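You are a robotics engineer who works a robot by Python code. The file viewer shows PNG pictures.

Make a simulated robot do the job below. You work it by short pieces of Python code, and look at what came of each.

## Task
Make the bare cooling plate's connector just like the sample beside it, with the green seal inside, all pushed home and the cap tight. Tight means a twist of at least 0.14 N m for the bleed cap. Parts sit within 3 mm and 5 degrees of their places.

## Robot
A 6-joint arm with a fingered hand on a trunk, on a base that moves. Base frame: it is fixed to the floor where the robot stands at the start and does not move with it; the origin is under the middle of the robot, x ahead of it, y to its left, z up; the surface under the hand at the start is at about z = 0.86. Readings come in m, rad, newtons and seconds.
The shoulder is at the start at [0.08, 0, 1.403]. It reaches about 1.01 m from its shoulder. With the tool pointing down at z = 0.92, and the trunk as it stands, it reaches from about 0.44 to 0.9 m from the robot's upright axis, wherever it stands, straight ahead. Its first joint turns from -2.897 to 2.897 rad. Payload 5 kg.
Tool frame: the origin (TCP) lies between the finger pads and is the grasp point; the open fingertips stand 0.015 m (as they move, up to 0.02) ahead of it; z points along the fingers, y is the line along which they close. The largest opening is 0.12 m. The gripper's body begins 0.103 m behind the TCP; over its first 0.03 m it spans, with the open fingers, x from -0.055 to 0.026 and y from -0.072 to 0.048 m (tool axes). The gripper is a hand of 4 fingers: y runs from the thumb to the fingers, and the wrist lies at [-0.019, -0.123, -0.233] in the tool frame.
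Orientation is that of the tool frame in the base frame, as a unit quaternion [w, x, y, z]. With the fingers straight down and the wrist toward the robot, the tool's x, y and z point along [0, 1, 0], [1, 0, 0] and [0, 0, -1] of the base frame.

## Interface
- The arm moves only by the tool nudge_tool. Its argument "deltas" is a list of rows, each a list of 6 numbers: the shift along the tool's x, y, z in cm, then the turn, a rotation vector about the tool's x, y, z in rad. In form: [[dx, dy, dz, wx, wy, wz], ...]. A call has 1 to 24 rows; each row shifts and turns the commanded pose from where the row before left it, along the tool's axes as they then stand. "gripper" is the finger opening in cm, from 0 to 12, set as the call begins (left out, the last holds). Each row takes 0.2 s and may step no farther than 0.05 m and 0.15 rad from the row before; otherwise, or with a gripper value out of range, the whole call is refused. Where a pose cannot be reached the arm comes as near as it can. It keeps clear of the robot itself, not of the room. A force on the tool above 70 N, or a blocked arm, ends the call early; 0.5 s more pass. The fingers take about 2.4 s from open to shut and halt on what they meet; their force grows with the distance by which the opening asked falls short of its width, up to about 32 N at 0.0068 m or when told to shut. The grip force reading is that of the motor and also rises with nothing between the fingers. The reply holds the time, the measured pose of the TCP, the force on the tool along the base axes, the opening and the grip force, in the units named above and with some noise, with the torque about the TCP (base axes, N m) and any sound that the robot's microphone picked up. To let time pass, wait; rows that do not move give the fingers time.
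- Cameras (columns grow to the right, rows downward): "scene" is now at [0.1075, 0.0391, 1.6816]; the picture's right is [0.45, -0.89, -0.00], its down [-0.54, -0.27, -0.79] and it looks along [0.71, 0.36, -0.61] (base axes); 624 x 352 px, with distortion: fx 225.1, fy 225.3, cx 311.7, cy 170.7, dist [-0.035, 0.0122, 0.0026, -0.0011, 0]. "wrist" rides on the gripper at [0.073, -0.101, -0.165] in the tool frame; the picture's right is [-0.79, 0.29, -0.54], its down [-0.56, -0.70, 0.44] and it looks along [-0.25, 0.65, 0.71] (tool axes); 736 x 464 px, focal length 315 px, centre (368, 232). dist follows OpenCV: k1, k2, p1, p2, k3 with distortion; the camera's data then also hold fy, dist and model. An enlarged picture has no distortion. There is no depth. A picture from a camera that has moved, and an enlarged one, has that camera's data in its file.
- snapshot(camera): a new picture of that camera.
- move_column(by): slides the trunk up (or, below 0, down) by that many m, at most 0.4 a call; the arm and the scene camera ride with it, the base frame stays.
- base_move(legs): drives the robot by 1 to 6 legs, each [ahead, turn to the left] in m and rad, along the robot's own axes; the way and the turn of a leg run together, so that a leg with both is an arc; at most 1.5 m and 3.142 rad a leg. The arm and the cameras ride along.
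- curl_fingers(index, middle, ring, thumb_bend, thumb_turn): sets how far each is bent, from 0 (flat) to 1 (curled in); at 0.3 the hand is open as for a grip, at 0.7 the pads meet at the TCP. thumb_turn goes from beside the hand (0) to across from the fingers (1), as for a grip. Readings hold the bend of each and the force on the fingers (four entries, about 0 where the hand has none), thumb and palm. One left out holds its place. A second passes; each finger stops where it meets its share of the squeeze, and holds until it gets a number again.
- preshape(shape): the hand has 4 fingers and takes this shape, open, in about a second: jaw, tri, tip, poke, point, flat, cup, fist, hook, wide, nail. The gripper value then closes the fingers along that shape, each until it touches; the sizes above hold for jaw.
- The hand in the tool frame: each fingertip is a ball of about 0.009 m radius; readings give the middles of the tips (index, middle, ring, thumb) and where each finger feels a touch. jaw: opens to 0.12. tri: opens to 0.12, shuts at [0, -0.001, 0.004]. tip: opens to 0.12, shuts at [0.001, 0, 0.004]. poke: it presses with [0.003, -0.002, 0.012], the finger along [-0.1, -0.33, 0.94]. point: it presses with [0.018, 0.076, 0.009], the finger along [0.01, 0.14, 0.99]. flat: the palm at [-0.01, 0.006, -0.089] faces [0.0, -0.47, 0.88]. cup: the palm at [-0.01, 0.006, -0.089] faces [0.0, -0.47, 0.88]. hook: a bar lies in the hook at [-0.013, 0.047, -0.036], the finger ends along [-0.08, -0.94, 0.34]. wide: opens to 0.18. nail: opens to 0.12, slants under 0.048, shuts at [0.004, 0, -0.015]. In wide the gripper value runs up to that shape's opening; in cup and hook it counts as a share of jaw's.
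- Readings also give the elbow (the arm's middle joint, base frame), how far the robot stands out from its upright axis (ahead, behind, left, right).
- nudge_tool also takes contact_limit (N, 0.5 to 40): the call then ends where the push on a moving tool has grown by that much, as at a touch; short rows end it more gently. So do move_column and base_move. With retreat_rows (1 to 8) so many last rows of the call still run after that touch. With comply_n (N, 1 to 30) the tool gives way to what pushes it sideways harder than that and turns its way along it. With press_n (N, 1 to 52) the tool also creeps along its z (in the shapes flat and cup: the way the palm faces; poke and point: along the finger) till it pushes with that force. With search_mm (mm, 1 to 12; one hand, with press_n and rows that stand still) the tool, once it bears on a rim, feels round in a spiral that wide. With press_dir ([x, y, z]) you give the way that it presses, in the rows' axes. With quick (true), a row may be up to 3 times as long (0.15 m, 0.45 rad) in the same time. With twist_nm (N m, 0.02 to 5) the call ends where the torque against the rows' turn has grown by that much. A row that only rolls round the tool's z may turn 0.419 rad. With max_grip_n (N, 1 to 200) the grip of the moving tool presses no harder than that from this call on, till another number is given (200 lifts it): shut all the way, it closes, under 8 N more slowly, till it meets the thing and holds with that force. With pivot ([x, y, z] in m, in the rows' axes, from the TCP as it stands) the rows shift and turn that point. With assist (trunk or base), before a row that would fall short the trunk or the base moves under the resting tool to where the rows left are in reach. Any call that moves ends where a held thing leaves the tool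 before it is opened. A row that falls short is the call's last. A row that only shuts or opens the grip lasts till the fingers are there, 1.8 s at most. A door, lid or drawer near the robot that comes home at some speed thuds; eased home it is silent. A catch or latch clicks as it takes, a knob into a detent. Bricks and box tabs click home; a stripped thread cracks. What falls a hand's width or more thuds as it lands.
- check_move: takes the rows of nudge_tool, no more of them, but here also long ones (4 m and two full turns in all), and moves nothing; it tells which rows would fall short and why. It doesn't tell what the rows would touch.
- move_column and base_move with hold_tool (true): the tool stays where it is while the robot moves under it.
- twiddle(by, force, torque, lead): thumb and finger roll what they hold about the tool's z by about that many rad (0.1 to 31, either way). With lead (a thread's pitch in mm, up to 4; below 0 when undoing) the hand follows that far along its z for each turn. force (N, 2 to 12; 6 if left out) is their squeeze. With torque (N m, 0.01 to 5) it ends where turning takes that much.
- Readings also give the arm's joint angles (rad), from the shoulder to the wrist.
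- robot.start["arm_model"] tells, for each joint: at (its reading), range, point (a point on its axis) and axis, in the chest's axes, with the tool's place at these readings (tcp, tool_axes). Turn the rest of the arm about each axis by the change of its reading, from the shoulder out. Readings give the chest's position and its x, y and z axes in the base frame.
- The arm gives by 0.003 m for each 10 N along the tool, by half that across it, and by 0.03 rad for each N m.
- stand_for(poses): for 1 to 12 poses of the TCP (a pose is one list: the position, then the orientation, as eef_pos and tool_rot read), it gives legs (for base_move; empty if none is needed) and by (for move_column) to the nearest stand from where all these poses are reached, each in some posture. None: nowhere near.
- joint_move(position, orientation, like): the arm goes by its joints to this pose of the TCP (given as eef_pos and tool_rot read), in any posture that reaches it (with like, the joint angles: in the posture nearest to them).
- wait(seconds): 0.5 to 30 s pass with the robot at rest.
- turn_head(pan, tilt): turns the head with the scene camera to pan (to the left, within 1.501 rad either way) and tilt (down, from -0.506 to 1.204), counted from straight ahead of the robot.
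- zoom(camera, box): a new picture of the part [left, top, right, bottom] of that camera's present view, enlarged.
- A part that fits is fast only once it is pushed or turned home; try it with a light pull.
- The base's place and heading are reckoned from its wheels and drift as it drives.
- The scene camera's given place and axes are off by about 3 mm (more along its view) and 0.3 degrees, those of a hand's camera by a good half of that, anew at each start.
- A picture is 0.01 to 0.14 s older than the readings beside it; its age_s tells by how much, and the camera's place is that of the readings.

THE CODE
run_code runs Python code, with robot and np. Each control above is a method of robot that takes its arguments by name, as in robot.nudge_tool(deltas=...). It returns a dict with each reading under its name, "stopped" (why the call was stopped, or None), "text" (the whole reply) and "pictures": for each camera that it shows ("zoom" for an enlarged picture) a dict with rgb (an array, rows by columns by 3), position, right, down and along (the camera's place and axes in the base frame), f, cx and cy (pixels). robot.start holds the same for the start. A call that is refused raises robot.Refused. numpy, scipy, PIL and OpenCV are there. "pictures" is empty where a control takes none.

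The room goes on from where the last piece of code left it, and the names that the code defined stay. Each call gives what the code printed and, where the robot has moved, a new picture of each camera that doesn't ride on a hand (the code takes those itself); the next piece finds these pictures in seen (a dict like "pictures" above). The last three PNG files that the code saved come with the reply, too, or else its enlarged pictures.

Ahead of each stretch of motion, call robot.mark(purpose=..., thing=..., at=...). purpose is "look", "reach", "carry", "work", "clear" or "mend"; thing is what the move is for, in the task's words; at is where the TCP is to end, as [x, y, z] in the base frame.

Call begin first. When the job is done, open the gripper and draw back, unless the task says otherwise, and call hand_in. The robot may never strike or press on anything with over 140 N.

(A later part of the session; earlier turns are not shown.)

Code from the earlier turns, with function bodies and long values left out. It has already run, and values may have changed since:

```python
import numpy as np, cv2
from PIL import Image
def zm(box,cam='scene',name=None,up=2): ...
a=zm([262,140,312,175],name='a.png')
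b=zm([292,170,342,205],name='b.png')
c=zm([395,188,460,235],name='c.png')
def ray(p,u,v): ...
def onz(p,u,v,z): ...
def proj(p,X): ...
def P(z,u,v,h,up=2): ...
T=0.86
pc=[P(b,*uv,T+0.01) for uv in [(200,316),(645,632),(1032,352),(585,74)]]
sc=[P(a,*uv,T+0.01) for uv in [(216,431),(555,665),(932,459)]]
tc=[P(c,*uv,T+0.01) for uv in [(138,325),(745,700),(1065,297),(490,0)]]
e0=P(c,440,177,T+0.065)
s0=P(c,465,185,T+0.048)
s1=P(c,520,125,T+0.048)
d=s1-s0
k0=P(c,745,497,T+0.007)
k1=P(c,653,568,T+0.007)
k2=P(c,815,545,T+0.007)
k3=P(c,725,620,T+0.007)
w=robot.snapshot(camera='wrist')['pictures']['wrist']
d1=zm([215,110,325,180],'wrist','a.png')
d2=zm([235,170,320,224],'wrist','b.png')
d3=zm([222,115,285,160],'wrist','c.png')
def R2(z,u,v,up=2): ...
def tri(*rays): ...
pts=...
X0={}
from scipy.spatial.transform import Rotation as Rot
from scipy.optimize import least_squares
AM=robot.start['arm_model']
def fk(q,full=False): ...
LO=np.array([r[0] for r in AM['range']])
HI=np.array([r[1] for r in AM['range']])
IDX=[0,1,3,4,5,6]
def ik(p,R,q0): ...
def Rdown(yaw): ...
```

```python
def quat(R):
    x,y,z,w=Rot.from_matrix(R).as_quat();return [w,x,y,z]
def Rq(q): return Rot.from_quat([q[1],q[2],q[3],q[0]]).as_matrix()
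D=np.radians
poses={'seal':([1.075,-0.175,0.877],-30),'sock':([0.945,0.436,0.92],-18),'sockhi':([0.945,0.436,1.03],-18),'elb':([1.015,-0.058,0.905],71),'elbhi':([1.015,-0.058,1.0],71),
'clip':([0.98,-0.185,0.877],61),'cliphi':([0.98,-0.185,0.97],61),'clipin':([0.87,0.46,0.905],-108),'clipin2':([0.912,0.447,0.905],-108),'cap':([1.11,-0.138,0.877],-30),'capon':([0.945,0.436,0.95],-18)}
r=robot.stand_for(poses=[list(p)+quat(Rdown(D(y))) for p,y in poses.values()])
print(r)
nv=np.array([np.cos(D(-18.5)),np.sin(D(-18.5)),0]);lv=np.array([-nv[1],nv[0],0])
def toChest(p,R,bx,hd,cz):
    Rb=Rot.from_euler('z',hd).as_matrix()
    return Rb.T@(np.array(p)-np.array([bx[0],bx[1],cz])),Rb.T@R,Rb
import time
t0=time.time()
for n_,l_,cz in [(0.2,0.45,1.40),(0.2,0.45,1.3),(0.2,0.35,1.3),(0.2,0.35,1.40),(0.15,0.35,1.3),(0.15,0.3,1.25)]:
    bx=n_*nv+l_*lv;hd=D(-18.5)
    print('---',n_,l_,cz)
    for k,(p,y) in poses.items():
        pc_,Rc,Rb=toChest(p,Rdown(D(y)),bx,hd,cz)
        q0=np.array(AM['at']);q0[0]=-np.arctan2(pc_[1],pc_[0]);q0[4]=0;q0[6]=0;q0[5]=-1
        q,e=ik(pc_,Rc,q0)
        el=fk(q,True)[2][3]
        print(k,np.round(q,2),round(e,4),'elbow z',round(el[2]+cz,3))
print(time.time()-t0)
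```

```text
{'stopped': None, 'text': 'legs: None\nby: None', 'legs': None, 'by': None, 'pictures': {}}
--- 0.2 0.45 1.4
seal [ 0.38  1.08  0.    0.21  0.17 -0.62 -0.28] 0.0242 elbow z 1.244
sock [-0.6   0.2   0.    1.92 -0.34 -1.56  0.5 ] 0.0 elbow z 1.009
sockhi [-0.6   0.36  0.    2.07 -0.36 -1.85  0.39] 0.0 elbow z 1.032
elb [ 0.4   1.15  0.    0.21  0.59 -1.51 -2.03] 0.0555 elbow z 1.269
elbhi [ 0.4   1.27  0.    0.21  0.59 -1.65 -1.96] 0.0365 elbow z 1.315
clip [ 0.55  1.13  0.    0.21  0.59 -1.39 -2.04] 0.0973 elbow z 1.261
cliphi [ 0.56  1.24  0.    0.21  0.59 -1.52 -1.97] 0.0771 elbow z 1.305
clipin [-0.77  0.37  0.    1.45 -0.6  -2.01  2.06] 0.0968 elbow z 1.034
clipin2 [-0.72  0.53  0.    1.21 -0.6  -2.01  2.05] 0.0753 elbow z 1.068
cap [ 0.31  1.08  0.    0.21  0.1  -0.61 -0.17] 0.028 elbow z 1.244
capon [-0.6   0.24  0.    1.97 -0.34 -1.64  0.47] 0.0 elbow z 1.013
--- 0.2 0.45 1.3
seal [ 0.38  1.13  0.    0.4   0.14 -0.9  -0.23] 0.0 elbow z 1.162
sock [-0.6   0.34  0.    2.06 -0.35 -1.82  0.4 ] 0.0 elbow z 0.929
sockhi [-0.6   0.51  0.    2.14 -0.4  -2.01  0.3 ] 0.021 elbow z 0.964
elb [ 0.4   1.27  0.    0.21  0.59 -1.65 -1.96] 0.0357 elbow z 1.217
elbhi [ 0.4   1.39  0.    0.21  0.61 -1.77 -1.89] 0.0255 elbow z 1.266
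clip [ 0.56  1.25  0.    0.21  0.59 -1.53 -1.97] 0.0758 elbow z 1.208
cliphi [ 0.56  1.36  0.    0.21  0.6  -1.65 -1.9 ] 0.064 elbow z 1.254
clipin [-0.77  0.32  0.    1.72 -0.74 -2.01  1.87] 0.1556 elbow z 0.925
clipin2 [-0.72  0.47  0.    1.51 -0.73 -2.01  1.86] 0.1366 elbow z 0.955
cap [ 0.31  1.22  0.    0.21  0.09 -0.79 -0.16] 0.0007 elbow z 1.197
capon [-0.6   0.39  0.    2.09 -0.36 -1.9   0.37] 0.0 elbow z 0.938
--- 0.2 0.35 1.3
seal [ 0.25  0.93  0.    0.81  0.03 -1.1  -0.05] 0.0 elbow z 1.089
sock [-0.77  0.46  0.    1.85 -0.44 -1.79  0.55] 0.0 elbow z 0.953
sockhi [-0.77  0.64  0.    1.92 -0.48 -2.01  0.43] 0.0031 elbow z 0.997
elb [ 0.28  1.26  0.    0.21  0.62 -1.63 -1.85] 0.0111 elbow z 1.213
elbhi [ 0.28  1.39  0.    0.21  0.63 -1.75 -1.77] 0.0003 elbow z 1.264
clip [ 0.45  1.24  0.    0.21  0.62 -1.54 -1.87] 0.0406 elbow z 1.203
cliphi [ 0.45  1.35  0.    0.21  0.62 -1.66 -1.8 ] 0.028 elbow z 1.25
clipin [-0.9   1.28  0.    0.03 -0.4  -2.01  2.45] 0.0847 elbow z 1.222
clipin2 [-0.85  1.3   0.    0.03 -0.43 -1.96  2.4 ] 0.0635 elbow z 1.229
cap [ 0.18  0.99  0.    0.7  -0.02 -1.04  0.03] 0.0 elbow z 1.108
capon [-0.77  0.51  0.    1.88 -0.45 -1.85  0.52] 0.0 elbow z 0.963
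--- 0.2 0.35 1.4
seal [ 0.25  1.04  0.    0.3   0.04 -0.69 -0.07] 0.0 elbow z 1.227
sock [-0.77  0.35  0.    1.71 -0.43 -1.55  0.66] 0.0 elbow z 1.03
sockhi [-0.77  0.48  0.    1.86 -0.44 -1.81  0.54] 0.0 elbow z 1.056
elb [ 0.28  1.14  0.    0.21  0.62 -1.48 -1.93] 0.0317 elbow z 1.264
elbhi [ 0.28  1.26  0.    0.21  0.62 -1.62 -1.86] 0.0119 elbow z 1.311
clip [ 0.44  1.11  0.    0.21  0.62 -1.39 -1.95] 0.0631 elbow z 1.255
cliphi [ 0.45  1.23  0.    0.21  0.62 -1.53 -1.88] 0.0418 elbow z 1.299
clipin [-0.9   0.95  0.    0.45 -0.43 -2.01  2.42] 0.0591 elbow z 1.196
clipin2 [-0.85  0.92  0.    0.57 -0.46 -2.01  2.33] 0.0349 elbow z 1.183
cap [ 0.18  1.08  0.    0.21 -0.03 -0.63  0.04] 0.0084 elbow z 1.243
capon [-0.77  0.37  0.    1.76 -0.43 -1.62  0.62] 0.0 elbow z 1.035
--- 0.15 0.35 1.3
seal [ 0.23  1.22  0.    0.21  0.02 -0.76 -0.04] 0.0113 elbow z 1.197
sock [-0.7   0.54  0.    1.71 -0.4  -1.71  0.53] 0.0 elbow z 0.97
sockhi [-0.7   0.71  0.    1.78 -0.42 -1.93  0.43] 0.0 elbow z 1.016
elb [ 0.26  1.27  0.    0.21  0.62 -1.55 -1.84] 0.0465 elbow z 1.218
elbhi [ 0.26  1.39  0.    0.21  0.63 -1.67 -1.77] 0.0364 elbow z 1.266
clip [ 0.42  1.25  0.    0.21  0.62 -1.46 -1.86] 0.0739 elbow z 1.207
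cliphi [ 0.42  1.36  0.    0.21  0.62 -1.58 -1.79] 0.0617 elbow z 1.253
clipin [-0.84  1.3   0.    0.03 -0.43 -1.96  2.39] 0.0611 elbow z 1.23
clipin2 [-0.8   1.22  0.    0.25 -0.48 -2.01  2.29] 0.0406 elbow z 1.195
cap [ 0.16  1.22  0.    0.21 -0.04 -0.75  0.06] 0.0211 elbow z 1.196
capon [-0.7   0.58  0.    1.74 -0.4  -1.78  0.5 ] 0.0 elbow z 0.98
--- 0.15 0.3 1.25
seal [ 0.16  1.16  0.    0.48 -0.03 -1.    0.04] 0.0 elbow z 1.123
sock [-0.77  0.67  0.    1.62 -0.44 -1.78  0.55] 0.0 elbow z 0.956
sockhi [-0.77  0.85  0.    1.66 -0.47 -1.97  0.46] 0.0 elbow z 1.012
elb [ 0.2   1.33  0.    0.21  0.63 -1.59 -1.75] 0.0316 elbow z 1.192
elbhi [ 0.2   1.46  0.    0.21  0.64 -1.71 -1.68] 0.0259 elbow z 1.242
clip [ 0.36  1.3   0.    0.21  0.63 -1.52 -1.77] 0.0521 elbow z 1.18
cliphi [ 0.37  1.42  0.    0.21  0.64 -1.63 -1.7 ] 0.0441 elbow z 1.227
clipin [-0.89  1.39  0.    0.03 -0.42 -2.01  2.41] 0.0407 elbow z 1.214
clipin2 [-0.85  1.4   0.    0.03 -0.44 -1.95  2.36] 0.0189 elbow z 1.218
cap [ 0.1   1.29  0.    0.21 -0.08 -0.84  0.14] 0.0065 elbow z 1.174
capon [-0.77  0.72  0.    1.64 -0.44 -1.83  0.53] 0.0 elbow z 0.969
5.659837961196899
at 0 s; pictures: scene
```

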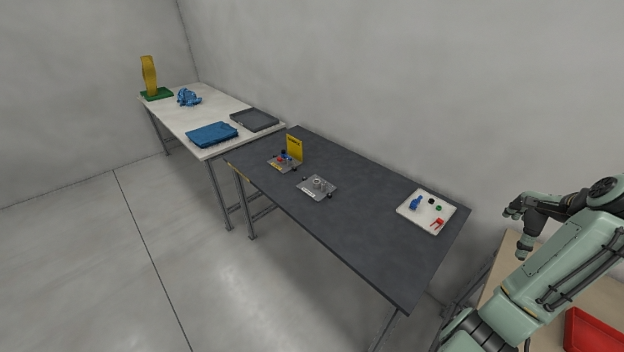

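```python
# analytic IK
at=np.array(AM['at']);AX=[np.array(x) for x in AM['axis']];PT=[np.array(x) for x in AM['point']]
SH=np.array([0.0799,0.0002,0.0001]);WR=PT[5];EL=PT[3]
Rt0=np.array(AM['tool_axes']).T; wT=Rt0.T@(WR-np.array(AM['tcp'])); a7T=Rt0.T@AX[6]
L1=np.linalg.norm(EL-SH);L2=np.linalg.norm(WR-EL)
def el_(v): return np.arctan2(v[2],np.hypot(v[0],v[1]))
p1_0=el_(EL-SH);p2_0=el_(WR-EL);fo=el_(AX[4])-p2_0
print(wT,a7T,L1,L2,np.degrees([p1_0,p2_0,fo]))
def feas(p,R,sh):
    W=np.array(p)+R@wT;v=W-sh;d=np.linalg.norm(v)
    if d>=L1+L2: return dict(d=d,bend=np.nan,elz=np.nan,q2=np.nan)
    line=el_(v);A=np.arccos((L1**2+d*d-L2**2)/(2*L1*d));B=np.arccos((L2**2+d*d-L1**2)/(2*L2*d))
    az=np.arctan2(v[1],v[0]);ph=line+B+fo
    f=np.array([np.cos(az)*np.cos(ph),np.sin(az)*np.cos(ph),np.sin(ph)])
    return dict(d=d,bend=np.arccos(f@(R@a7T)),elz=sh[2]+L1*np.sin(line-A),q2=at[1]+(line-A-p1_0))
poses={'seal':([1.075,-0.175,0.877],-30),'sock':([0.945,0.436,0.92],-18),'sockhi':([0.945,0.436,1.0],-18),'elb':([1.015,-0.058,0.905],71),'elbhi':([1.015,-0.058,0.97],71),
'clip':([0.98,-0.185,0.877],-119),'cliphi':([0.98,-0.185,0.97],-119),'clipin':([0.87,0.46,0.905],71.6),'clipin2':([0.912,0.447,0.905],71.6),'cap':([1.11,-0.138,0.877],-30),'capon':([0.945,0.436,0.96],-18)}
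for n_,l_ in [(0.26,0.3),(0.28,0.3),(0.3,0.3),(0.3,0.35),(0.33,0.35),(0.33,0.3),(0.28,0.25)]:
    print('--- shoulder',n_,l_)
    for k,(p,y) in poses.items():
        ok=[]
        for cz in np.arange(1.1,1.56,0.01):
            f=feas(p,Rdown(D(y)),n_*nv+l_*lv+[0,0,cz])
            if f['d']<0.742 and f['bend']<1.95 and f['elz']>0.99: ok.append(cz)
        print(k,(round(min(ok),2),round(max(ok),2)) if ok else None,end='; ')
    print()
for p in ([1.075,-0.175,0.877],[1.3,0,0.9],[1.6,0.3,0.9]):
    print(robot.stand_for(poses=[p+quat(Rdown(D(-18)))])['text'])
print(robot.stand_for(poses=[list(p)+quat(Rdown(D(y))) for p,y in poses.values()])['text'])
```

```text
[-0.0195 -0.1229 -0.233 ] [-0.0001  0.6018  0.7986] 0.4089473560251979 0.34205641347590604 [-35.1948  52.4803   6.4991]
--- shoulder 0.26 0.3
seal (np.float64(1.14), np.float64(1.35)); sock (np.float64(1.32), np.float64(1.55)); sockhi (np.float64(1.27), np.float64(1.55)); elb None; elbhi None; clip (np.float64(1.1), np.float64(1.22)); cliphi (np.float64(1.19), np.float64(1.32)); clipin (np.float64(1.34), np.float64(1.55)); clipin2 (np.float64(1.31), np.float64(1.55)); cap (np.float64(1.1), np.float64(1.3)); capon (np.float64(1.3), np.float64(1.55)); 
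--- shoulder 0.28 0.3
seal (np.float64(1.19), np.float64(1.4)); sock (np.float64(1.33), np.float64(1.55)); sockhi (np.float64(1.29), np.float64(1.55)); elb (np.float64(1.15), np.float64(1.23)); elbhi (np.float64(1.21), np.float64(1.29)); clip (np.float64(1.17), np.float64(1.31)); cliphi (np.float64(1.26), np.float64(1.41)); clipin (np.float64(1.35), np.float64(1.55)); clipin2 (np.float64(1.33), np.float64(1.55)); cap (np.float64(1.16), np.float64(1.36)); capon (np.float64(1.32), np.float64(1.55)); 
--- shoulder 0.3 0.3
seal (np.float64(1.22), np.float64(1.44)); sock (np.float64(1.34), np.float64(1.55)); sockhi (np.float64(1.3), np.float64(1.55)); elb (np.float64(1.22), np.float64(1.33)); elbhi (np.float64(1.28), np.float64(1.39)); clip (np.float64(1.21), np.float64(1.37)); cliphi (np.float64(1.3), np.float64(1.46)); clipin (np.float64(1.36), np.float64(1.55)); clipin2 (np.float64(1.34), np.float64(1.55)); cap (np.float64(1.2), np.float64(1.41)); capon (np.float64(1.33), np.float64(1.55)); 
--- shoulder 0.3 0.35
seal (np.float64(1.2), np.float64(1.42)); sock (np.float64(1.36), np.float64(1.55)); sockhi (np.float64(1.33), np.float64(1.55)); elb (np.float64(1.21), np.float64(1.27)); elbhi (np.float64(1.28), np.float64(1.34)); clip (np.float64(1.17), np.float64(1.36)); cliphi (np.float64(1.26), np.float64(1.45)); clipin (np.float64(1.37), np.float64(1.55)); clipin2 (np.float64(1.35), np.float64(1.55)); cap (np.float64(1.18), np.float64(1.39)); capon (np.float64(1.35), np.float64(1.55)); 
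--- shoulder 0.33 0.35
seal (np.float64(1.25), np.float64(1.47)); sock (np.float64(1.37), np.float64(1.55)); sockhi (np.float64(1.34), np.float64(1.55)); elb (np.float64(1.28), np.float64(1.38)); elbhi (np.float64(1.35), np.float64(1.44)); clip (np.float64(1.22), np.float64(1.43)); cliphi (np.float64(1.32), np.float64(1.52)); clipin (np.float64(1.38), np.float64(1.55)); clipin2 (np.float64(1.37), np.float64(1.55)); cap (np.float64(1.23), np.float64(1.46)); capon (np.float64(1.36), np.float64(1.55)); 
--- shoulder 0.33 0.3
seal (np.float64(1.26), np.float64(1.49)); sock (np.float64(1.35), np.float64(1.55)); sockhi (np.float64(1.33), np.float64(1.55)); elb (np.float64(1.28), np.float64(1.41)); elbhi (np.float64(1.35), np.float64(1.48)); clip (np.float64(1.26), np.float64(1.44)); cliphi (np.float64(1.35), np.float64(1.53)); clipin (np.float64(1.37), np.float64(1.55)); clipin2 (np.float64(1.35), np.float64(1.55)); cap (np.float64(1.24), np.float64(1.47)); capon (np.float64(1.34), np.float64(1.55)); 
--- shoulder 0.28 0.25
seal (np.float64(1.2), np.float64(1.41)); sock (np.float64(1.3), np.float64(1.55)); sockhi (np.float64(1.26), np.float64(1.55)); elb (np.float64(1.15), np.float64(1.28)); elbhi (np.float64(1.22), np.float64(1.35)); clip (np.float64(1.2), np.float64(1.32)); cliphi (np.float64(1.29), np.float64(1.41)); clipin (np.float64(1.33), np.float64(1.55)); clipin2 (np.float64(1.31), np.float64(1.55)); cap (np.float64(1.16), np.float64(1.37)); capon (np.float64(1.28), np.float64(1.55)); 
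legs: [[0.0, 0.518], [0.6047, 0.0], [0.0, -0.518]]
by: -0.1
legs: [[0.0, 0.464], [0.6708, 0.0], [0.0, -0.464]]
by: -0.1
legs: [[0.0, 0.611], [0.9155, 0.0], [0.0, -0.873]]
by: -0.2
legs: [[0.0, 0.518], [0.6047, 0.0], [0.0, -1.042]]
by: 0.1
at 0 s; pictures: scene
```

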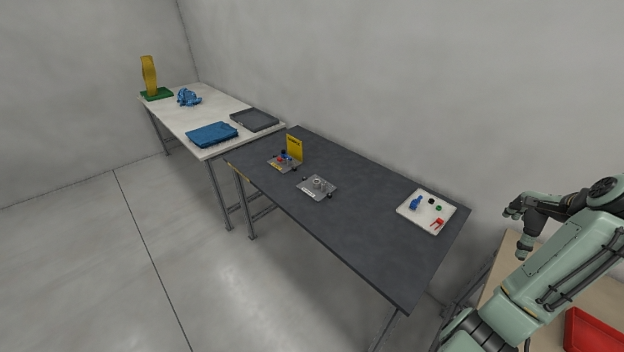

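```python
robot.mark(purpose='look',thing='cooling plate and parts tray',at=[0.6606,-0.2703,1.206])
r=robot.turn_head(pan=0.33,tilt=1.0)
print(r['text'])
S1=robot.snapshot(camera='scene')['pictures']['scene']
print({k:v for k,v in S1.items() if k!='rgb'})
Image.fromarray(S1['rgb']).resize((1872,1056),Image.LANCZOS).save('s.png')
```

```text
t: 1.2
eef_pos: [0.6605, -0.2703, 1.206]
tool_rot: [0.0, 0.707, 0.707, 0.0]
ft_force: [0.1, 0.6, 0.4]
torque: [-0.03, -0.02, -0.01]
grip_width: 0.1196
grip_force: 0.0
shape: jaw
bend: [0.3, 0.3, 0.3, 0.3, 0.97]
finger forces: [0.0, 0.1, 0.0, 0.0, 0.0, 0.0]
fingertips: [[0.0077, 0.0682, 0.0039], [-0.0143, 0.0683, 0.0049], [-0.0356, 0.0688, -0.0001], [-0.0001, -0.0692, 0.0022]]
joint angles: [0.564, 0.862, 0.0, 1.738, 0.363, -2.007, -0.309]
elbow: [0.3618, -0.1789, 1.1661]
trunk travel left (down, up): [-0.683, 0.157]
robot x, y, heading: [0.0007, -0.0027, -0.001]
stands out: [0.753, 0.296, 0.338, 0.34]
chest position: [0.0008, -0.0001, 1.4025]
chest axes: [[1.0, 0.0, -0.0001], [0.0, 1.0, 0.0001], [0.0001, -0.0001, 1.0]]
head pan, tilt: [0.332, 0.998]
{'position': array([0.0961, 0.0225, 1.6542]), 'right': array([ 0.3252, -0.9457, -0.0001]), 'down': array([-0.795 , -0.2733, -0.5415]), 'along': array([ 0.5121,  0.1762, -0.8407]), 'f': 225.1, 'cx': 311.7, 'cy': 170.7, 'fy': 225.3, 'dist': array([-0.035 ,  0.0122,  0.0026, -0.0011,  0.    ]), 'model': 'radial', 'age_s': 0.041}
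at 1 s; pictures: scene, s.png
```

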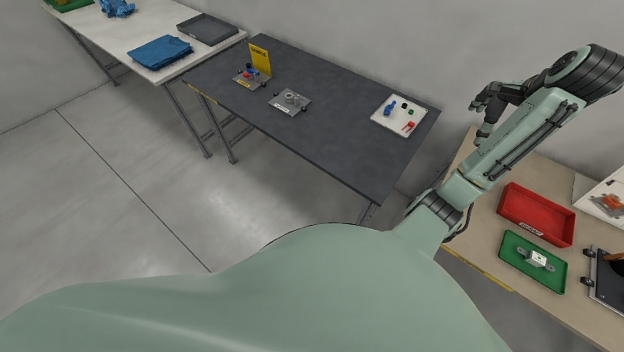

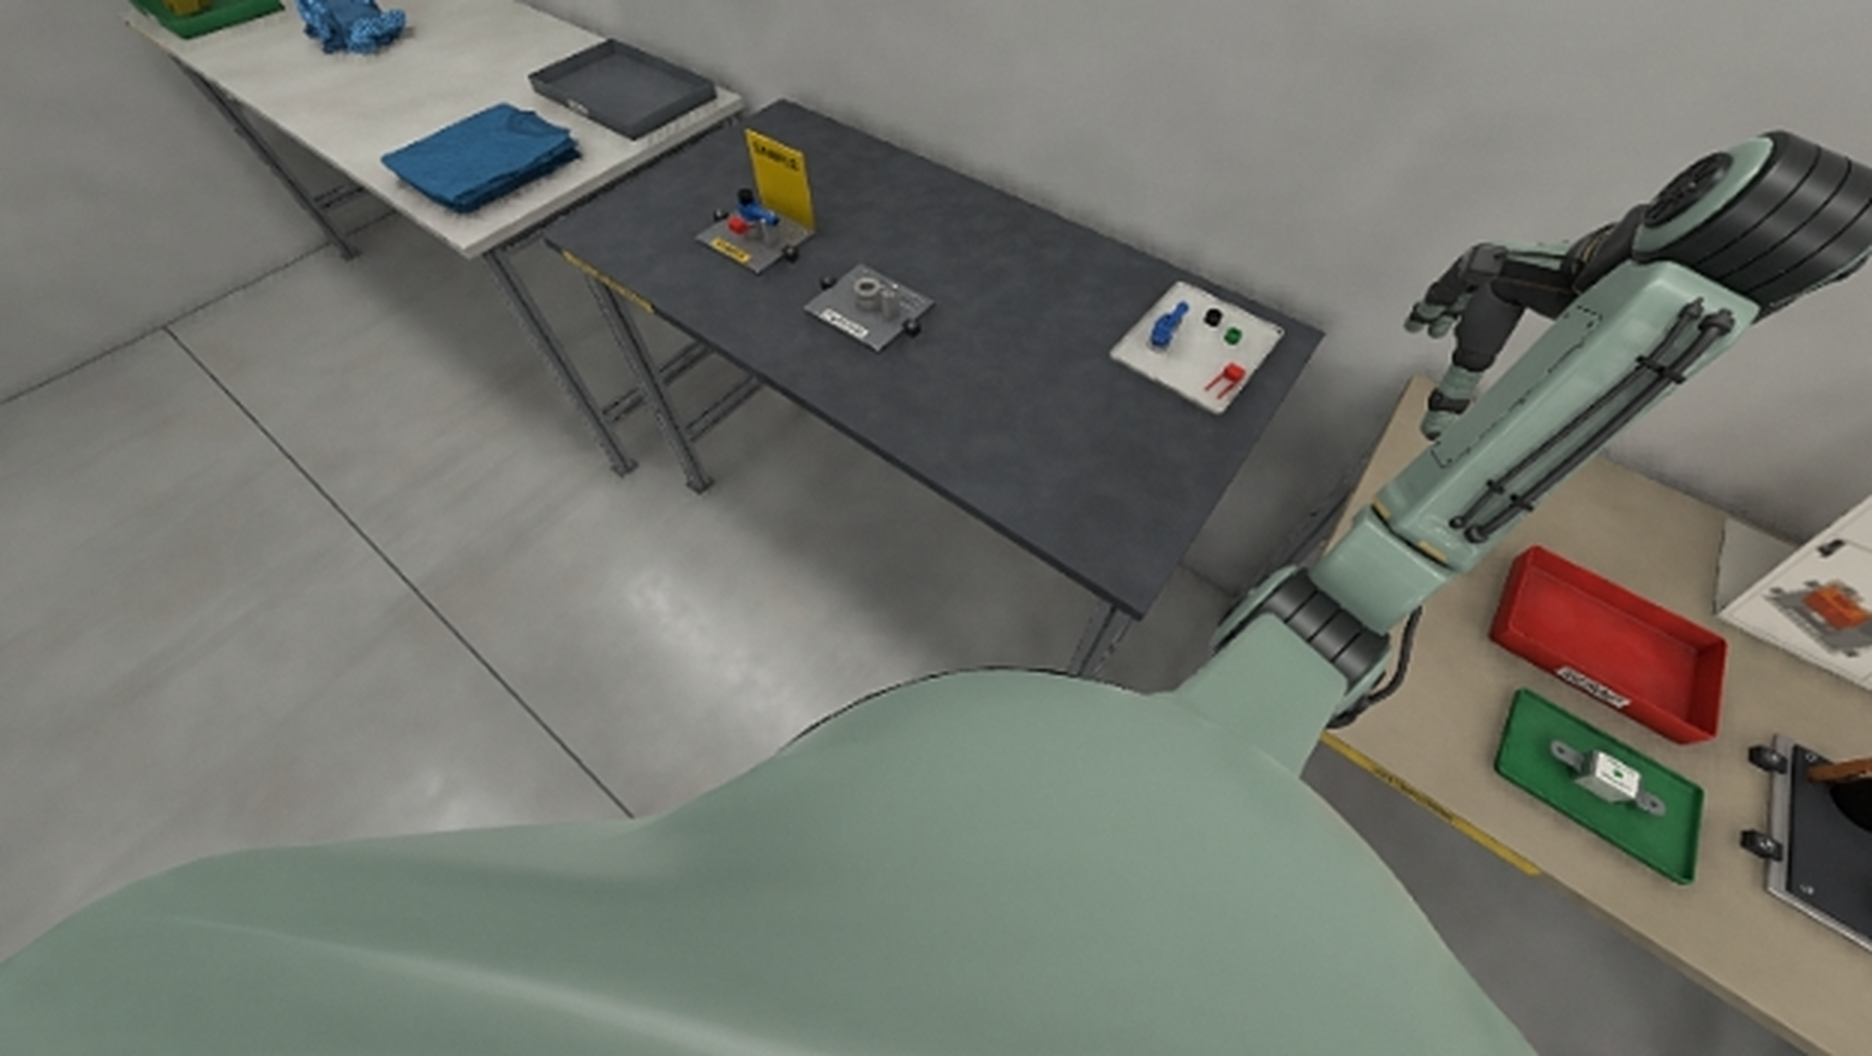

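```python
OBS=[]  # saved pictures for later calibration
A1=dict(a=zm([225,55,275,92]),b=zm([266,84,316,118]),c=zm([368,92,430,140]))
robot.mark(purpose='reach',thing='green seal',at=[0.74,-0.26,1.206])
r=robot.base_move(legs=[[0,1.247],[0.14,0],[0.1885,-1.571]])
print(r['text'])
S2=robot.snapshot(camera='scene')['pictures']['scene']
W2=robot.snapshot(camera='wrist')['pictures']['wrist']
Image.fromarray(S2['rgb']).resize((1872,1056),Image.LANCZOS).save('s.png')
Image.fromarray(W2['rgb']).save('w.png')
```

```text
t: 10.8
eef_pos: [0.7317, -0.2777, 1.2048]
tool_rot: [-0.001, 0.818, 0.575, 0.0]
ft_force: [0.3, -0.3, 0.2]
torque: [0.0, -0.02, 0.01]
grip_width: 0.1197
grip_force: 0.2
shape: jaw
bend: [0.3, 0.3, 0.3, 0.3, 0.97]
finger forces: [0.1, 0.0, 0.0, 0.1, 0.1, 0.0]
fingertips: [[0.0077, 0.0682, 0.0039], [-0.0143, 0.0683, 0.0049], [-0.0356, 0.0688, -0.0001], [-0.0001, -0.0692, 0.0022]]
joint angles: [0.564, 0.862, 0.0, 1.737, 0.363, -2.005, -0.309]
elbow: [0.4821, -0.0902, 1.1668]
trunk travel left (down, up): [-0.683, 0.157]
robot x, y, heading: [0.2037, 0.2015, -0.351]
stands out: [0.754, 0.296, 0.338, 0.34]
chest position: [0.2012, 0.2039, 1.4033]
chest axes: [[0.94, -0.3411, -0.0005], [0.3411, 0.94, 0.0001], [0.0004, -0.0003, 1.0]]
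head pan, tilt: [0.332, 0.998]
at 11 s; pictures: scene, s.png, w.png
```

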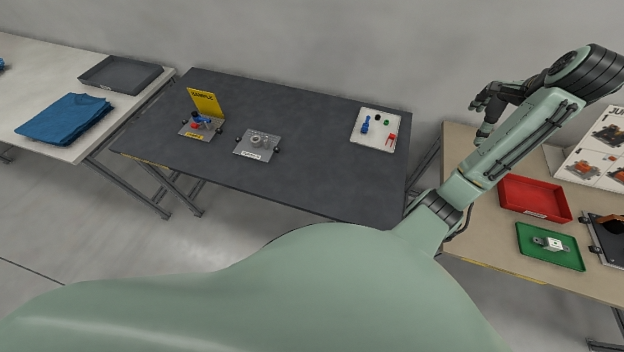

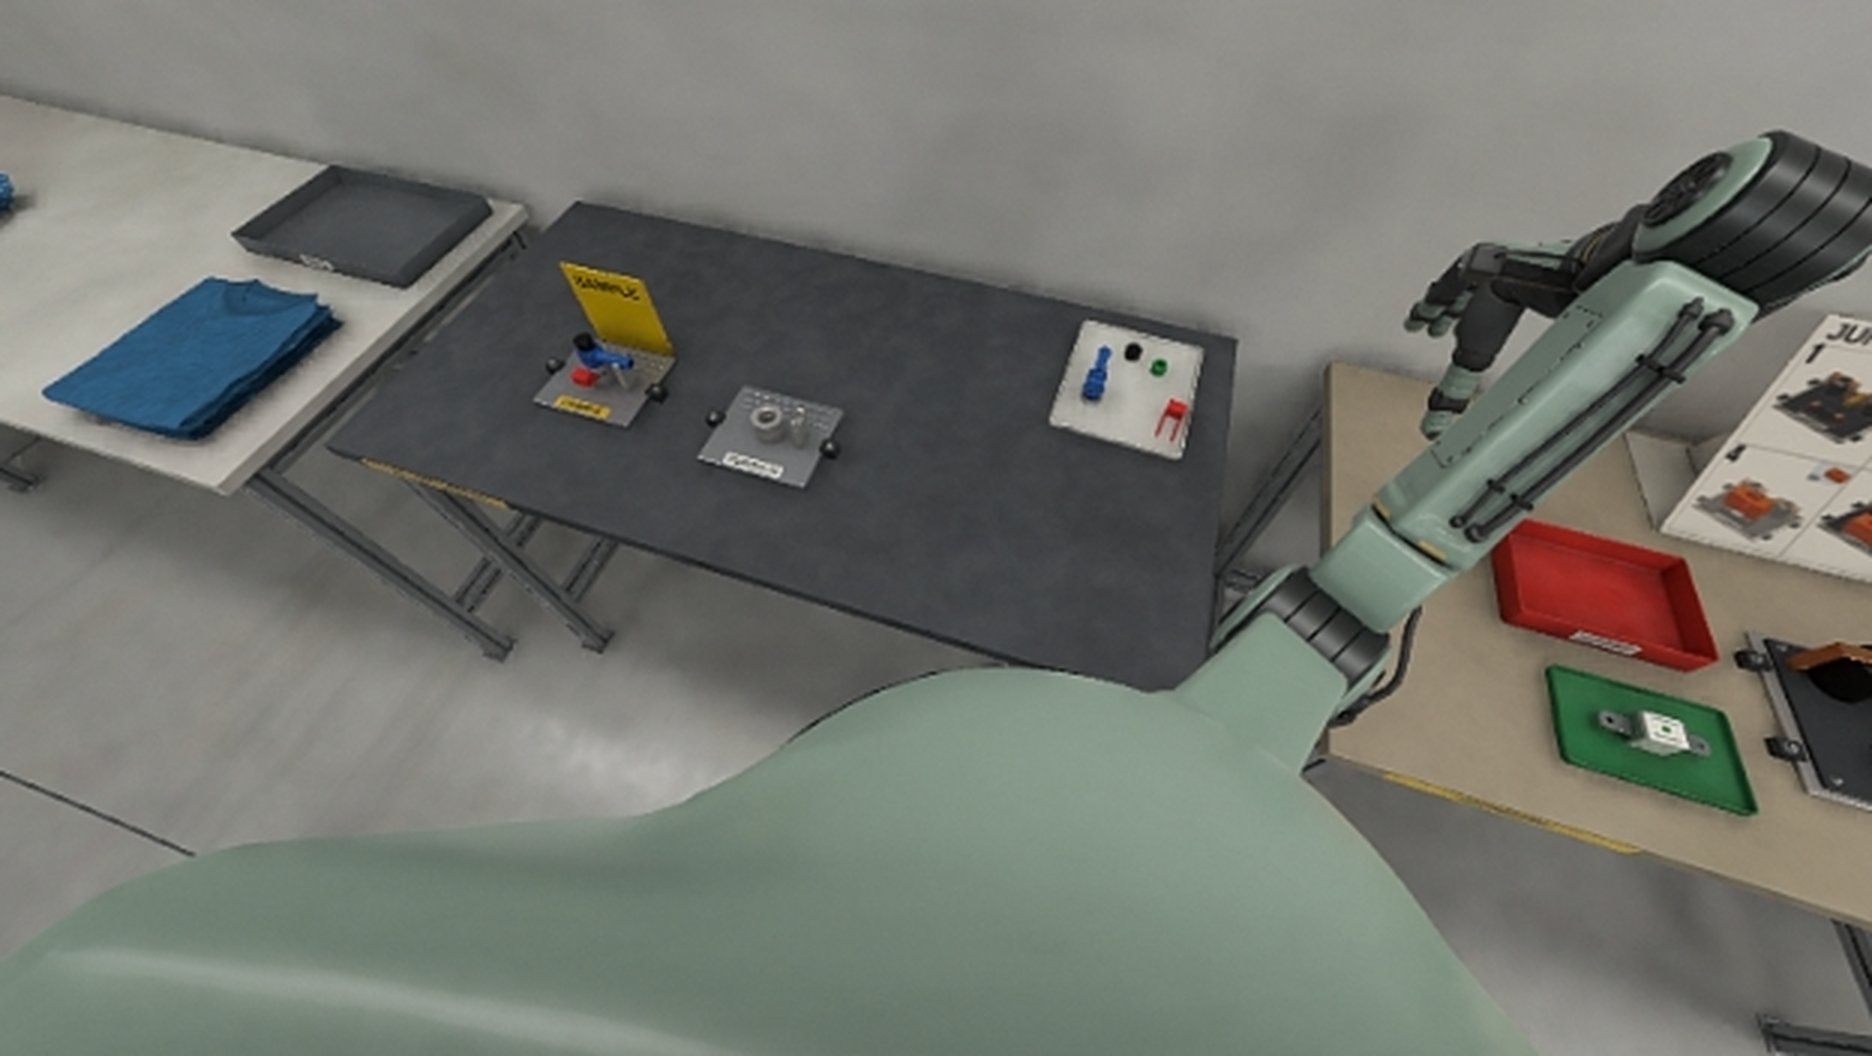

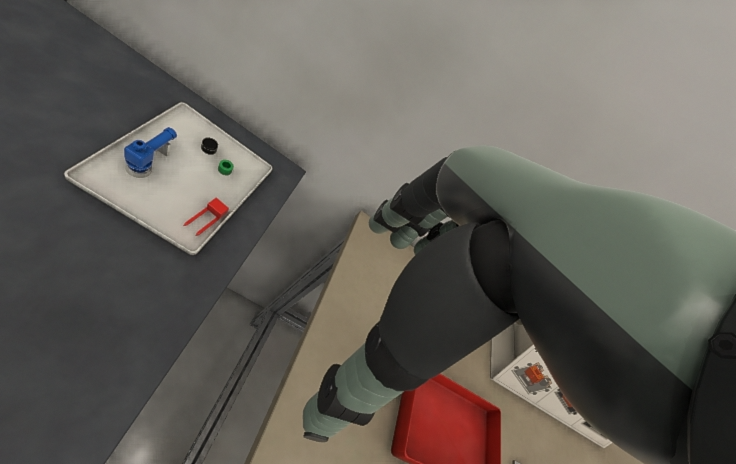

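```python
def zat(cam,X,half,name=None,pic=None,up=2):
    p=pic or robot.snapshot(camera=cam)['pictures'][cam]
    u,v=proj(p,X)[0];H,Wd=p['rgb'].shape[:2]
    dist=(np.array(X)-p['position'])@p['along'];hh=half/dist*p['f'];hw=hh*Wd/H
    l,t=u-hw,v-hh
    l=min(max(l,0),Wd-2*hw);t=min(max(t,0),H-2*hh)
    return zm([float(l),float(t),float(l+2*hw),float(t+2*hh)],cam,name,up)
A2=dict(a=zat('scene',[1.055,0.715,0.9],0.075,'a.png'),b=zat('scene',[0.945,0.436,0.885],0.075,'b.png'),c=zat('scene',[1.04,-0.125,0.88],0.11,'c.png'),w=zat('wrist',[1.04,-0.125,0.88],0.11))
for uv in [(328,449),(1010,664),(1237,340),(578,201)]:
    X=onz(S2,uv[0]/3-0.33,uv[1]/3-0.33,0.86);print(X,X@nv,X@lv)
```

```text
[0.9453 1.1068 0.86  ] 0.5452657220297239 1.349526540080795
[0.5899 0.0964 0.86  ] 0.5288254464323264 0.278570128359772
[ 1.152  -0.3338  0.86  ] 1.1983453654226461 0.049016453782679145
[1.5814 0.8997 0.86  ] 1.2141857534017728 1.3549943114940615
at 11 s; pictures: a.png, b.png, c.png
```

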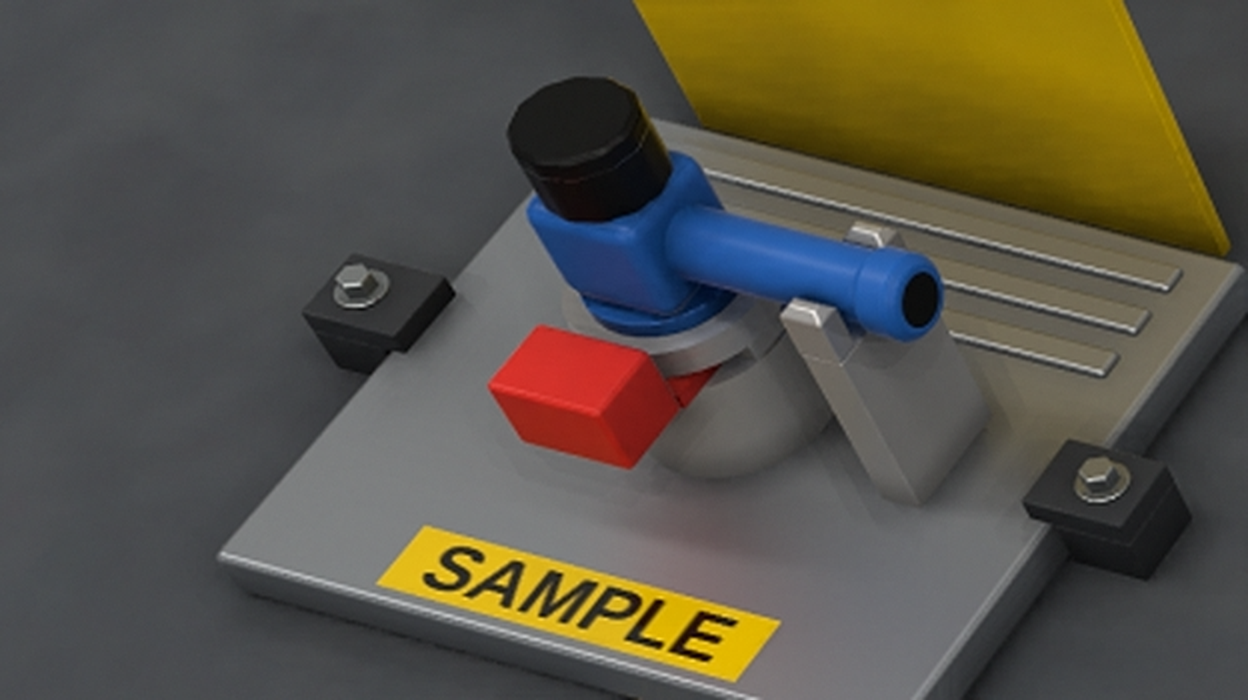

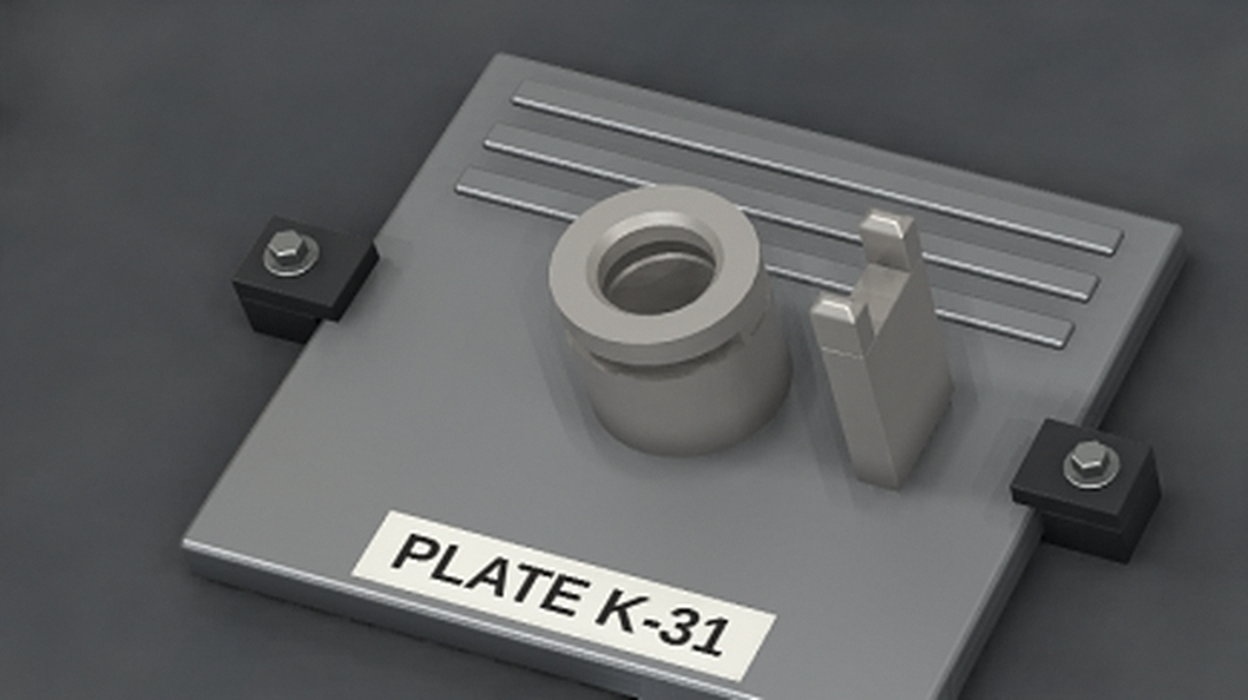

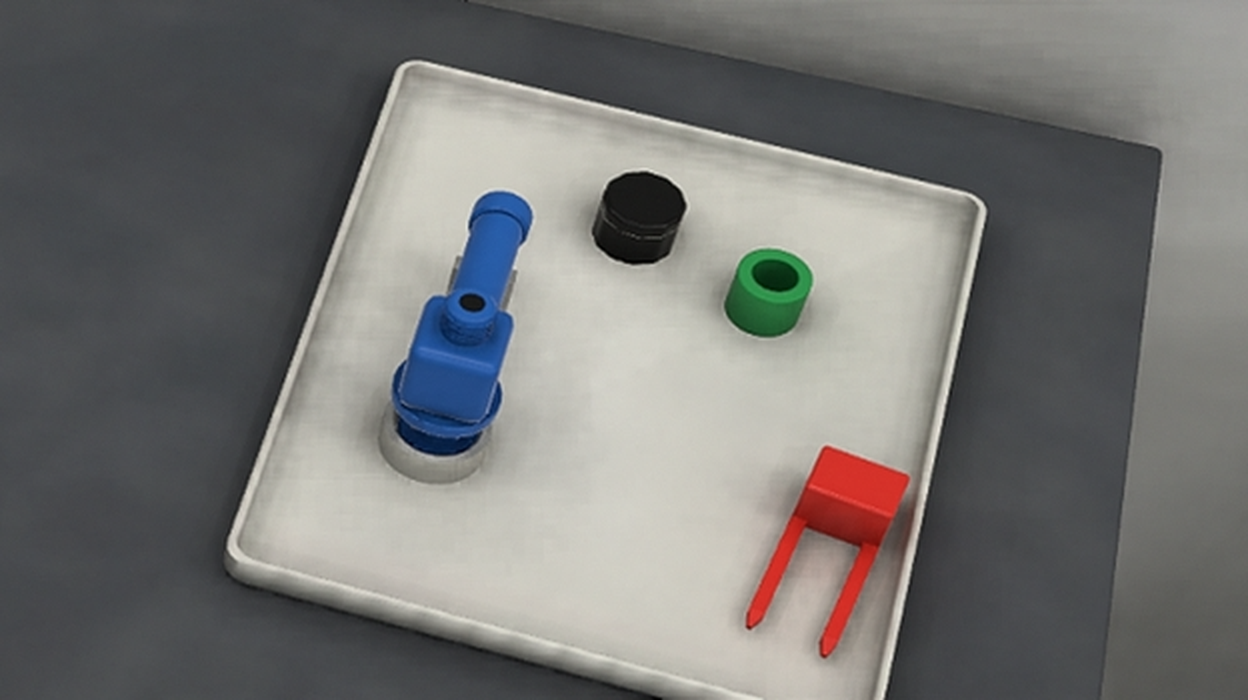

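```python
robot.mark(purpose='reach',thing='green seal',at=[0.816,-0.309,1.205])
r=robot.base_move(legs=[[0.09,0]])
print(r['text'])
S3=robot.snapshot(camera='scene')['pictures']['scene']
W3=robot.snapshot(camera='wrist')['pictures']['wrist']
A3=dict(a=zat('scene',[1.065,0.705,0.9],0.075,'a.png'),b=zat('scene',[0.95,0.426,0.885],0.085,'b.png'),c=zat('scene',[1.04,-0.125,0.88],0.11),w=zat('wrist',[1.04,-0.125,0.88],0.11,'c.png'))
```

```text
t: 12.5
eef_pos: [0.8165, -0.3084, 1.2065]
tool_rot: [0.0, 0.819, 0.574, 0.0]
ft_force: [-0.3, -0.1, 0.3]
torque: [0.04, -0.02, -0.02]
grip_width: 0.1197
grip_force: 0.0
shape: jaw
bend: [0.3, 0.3, 0.3, 0.3, 0.97]
finger forces: [0.0, 0.0, 0.1, 0.0, 0.1, 0.0]
fingertips: [[0.0077, 0.0682, 0.0039], [-0.0143, 0.0683, 0.0049], [-0.0356, 0.0688, -0.0001], [-0.0001, -0.0692, 0.0022]]
joint angles: [0.564, 0.862, 0.0, 1.737, 0.363, -2.005, -0.309]
elbow: [0.5668, -0.1211, 1.1661]
trunk travel left (down, up): [-0.683, 0.157]
robot x, y, heading: [0.287, 0.1737, -0.354]
stands out: [0.753, 0.296, 0.338, 0.34]
chest position: [0.2864, 0.1717, 1.4037]
chest axes: [[0.9398, -0.3416, 0.001], [0.3416, 0.9398, 0.0], [-0.0009, 0.0004, 1.0]]
head pan, tilt: [0.332, 0.998]
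at 13 s; pictures: scene, a.png, b.png, c.png
```

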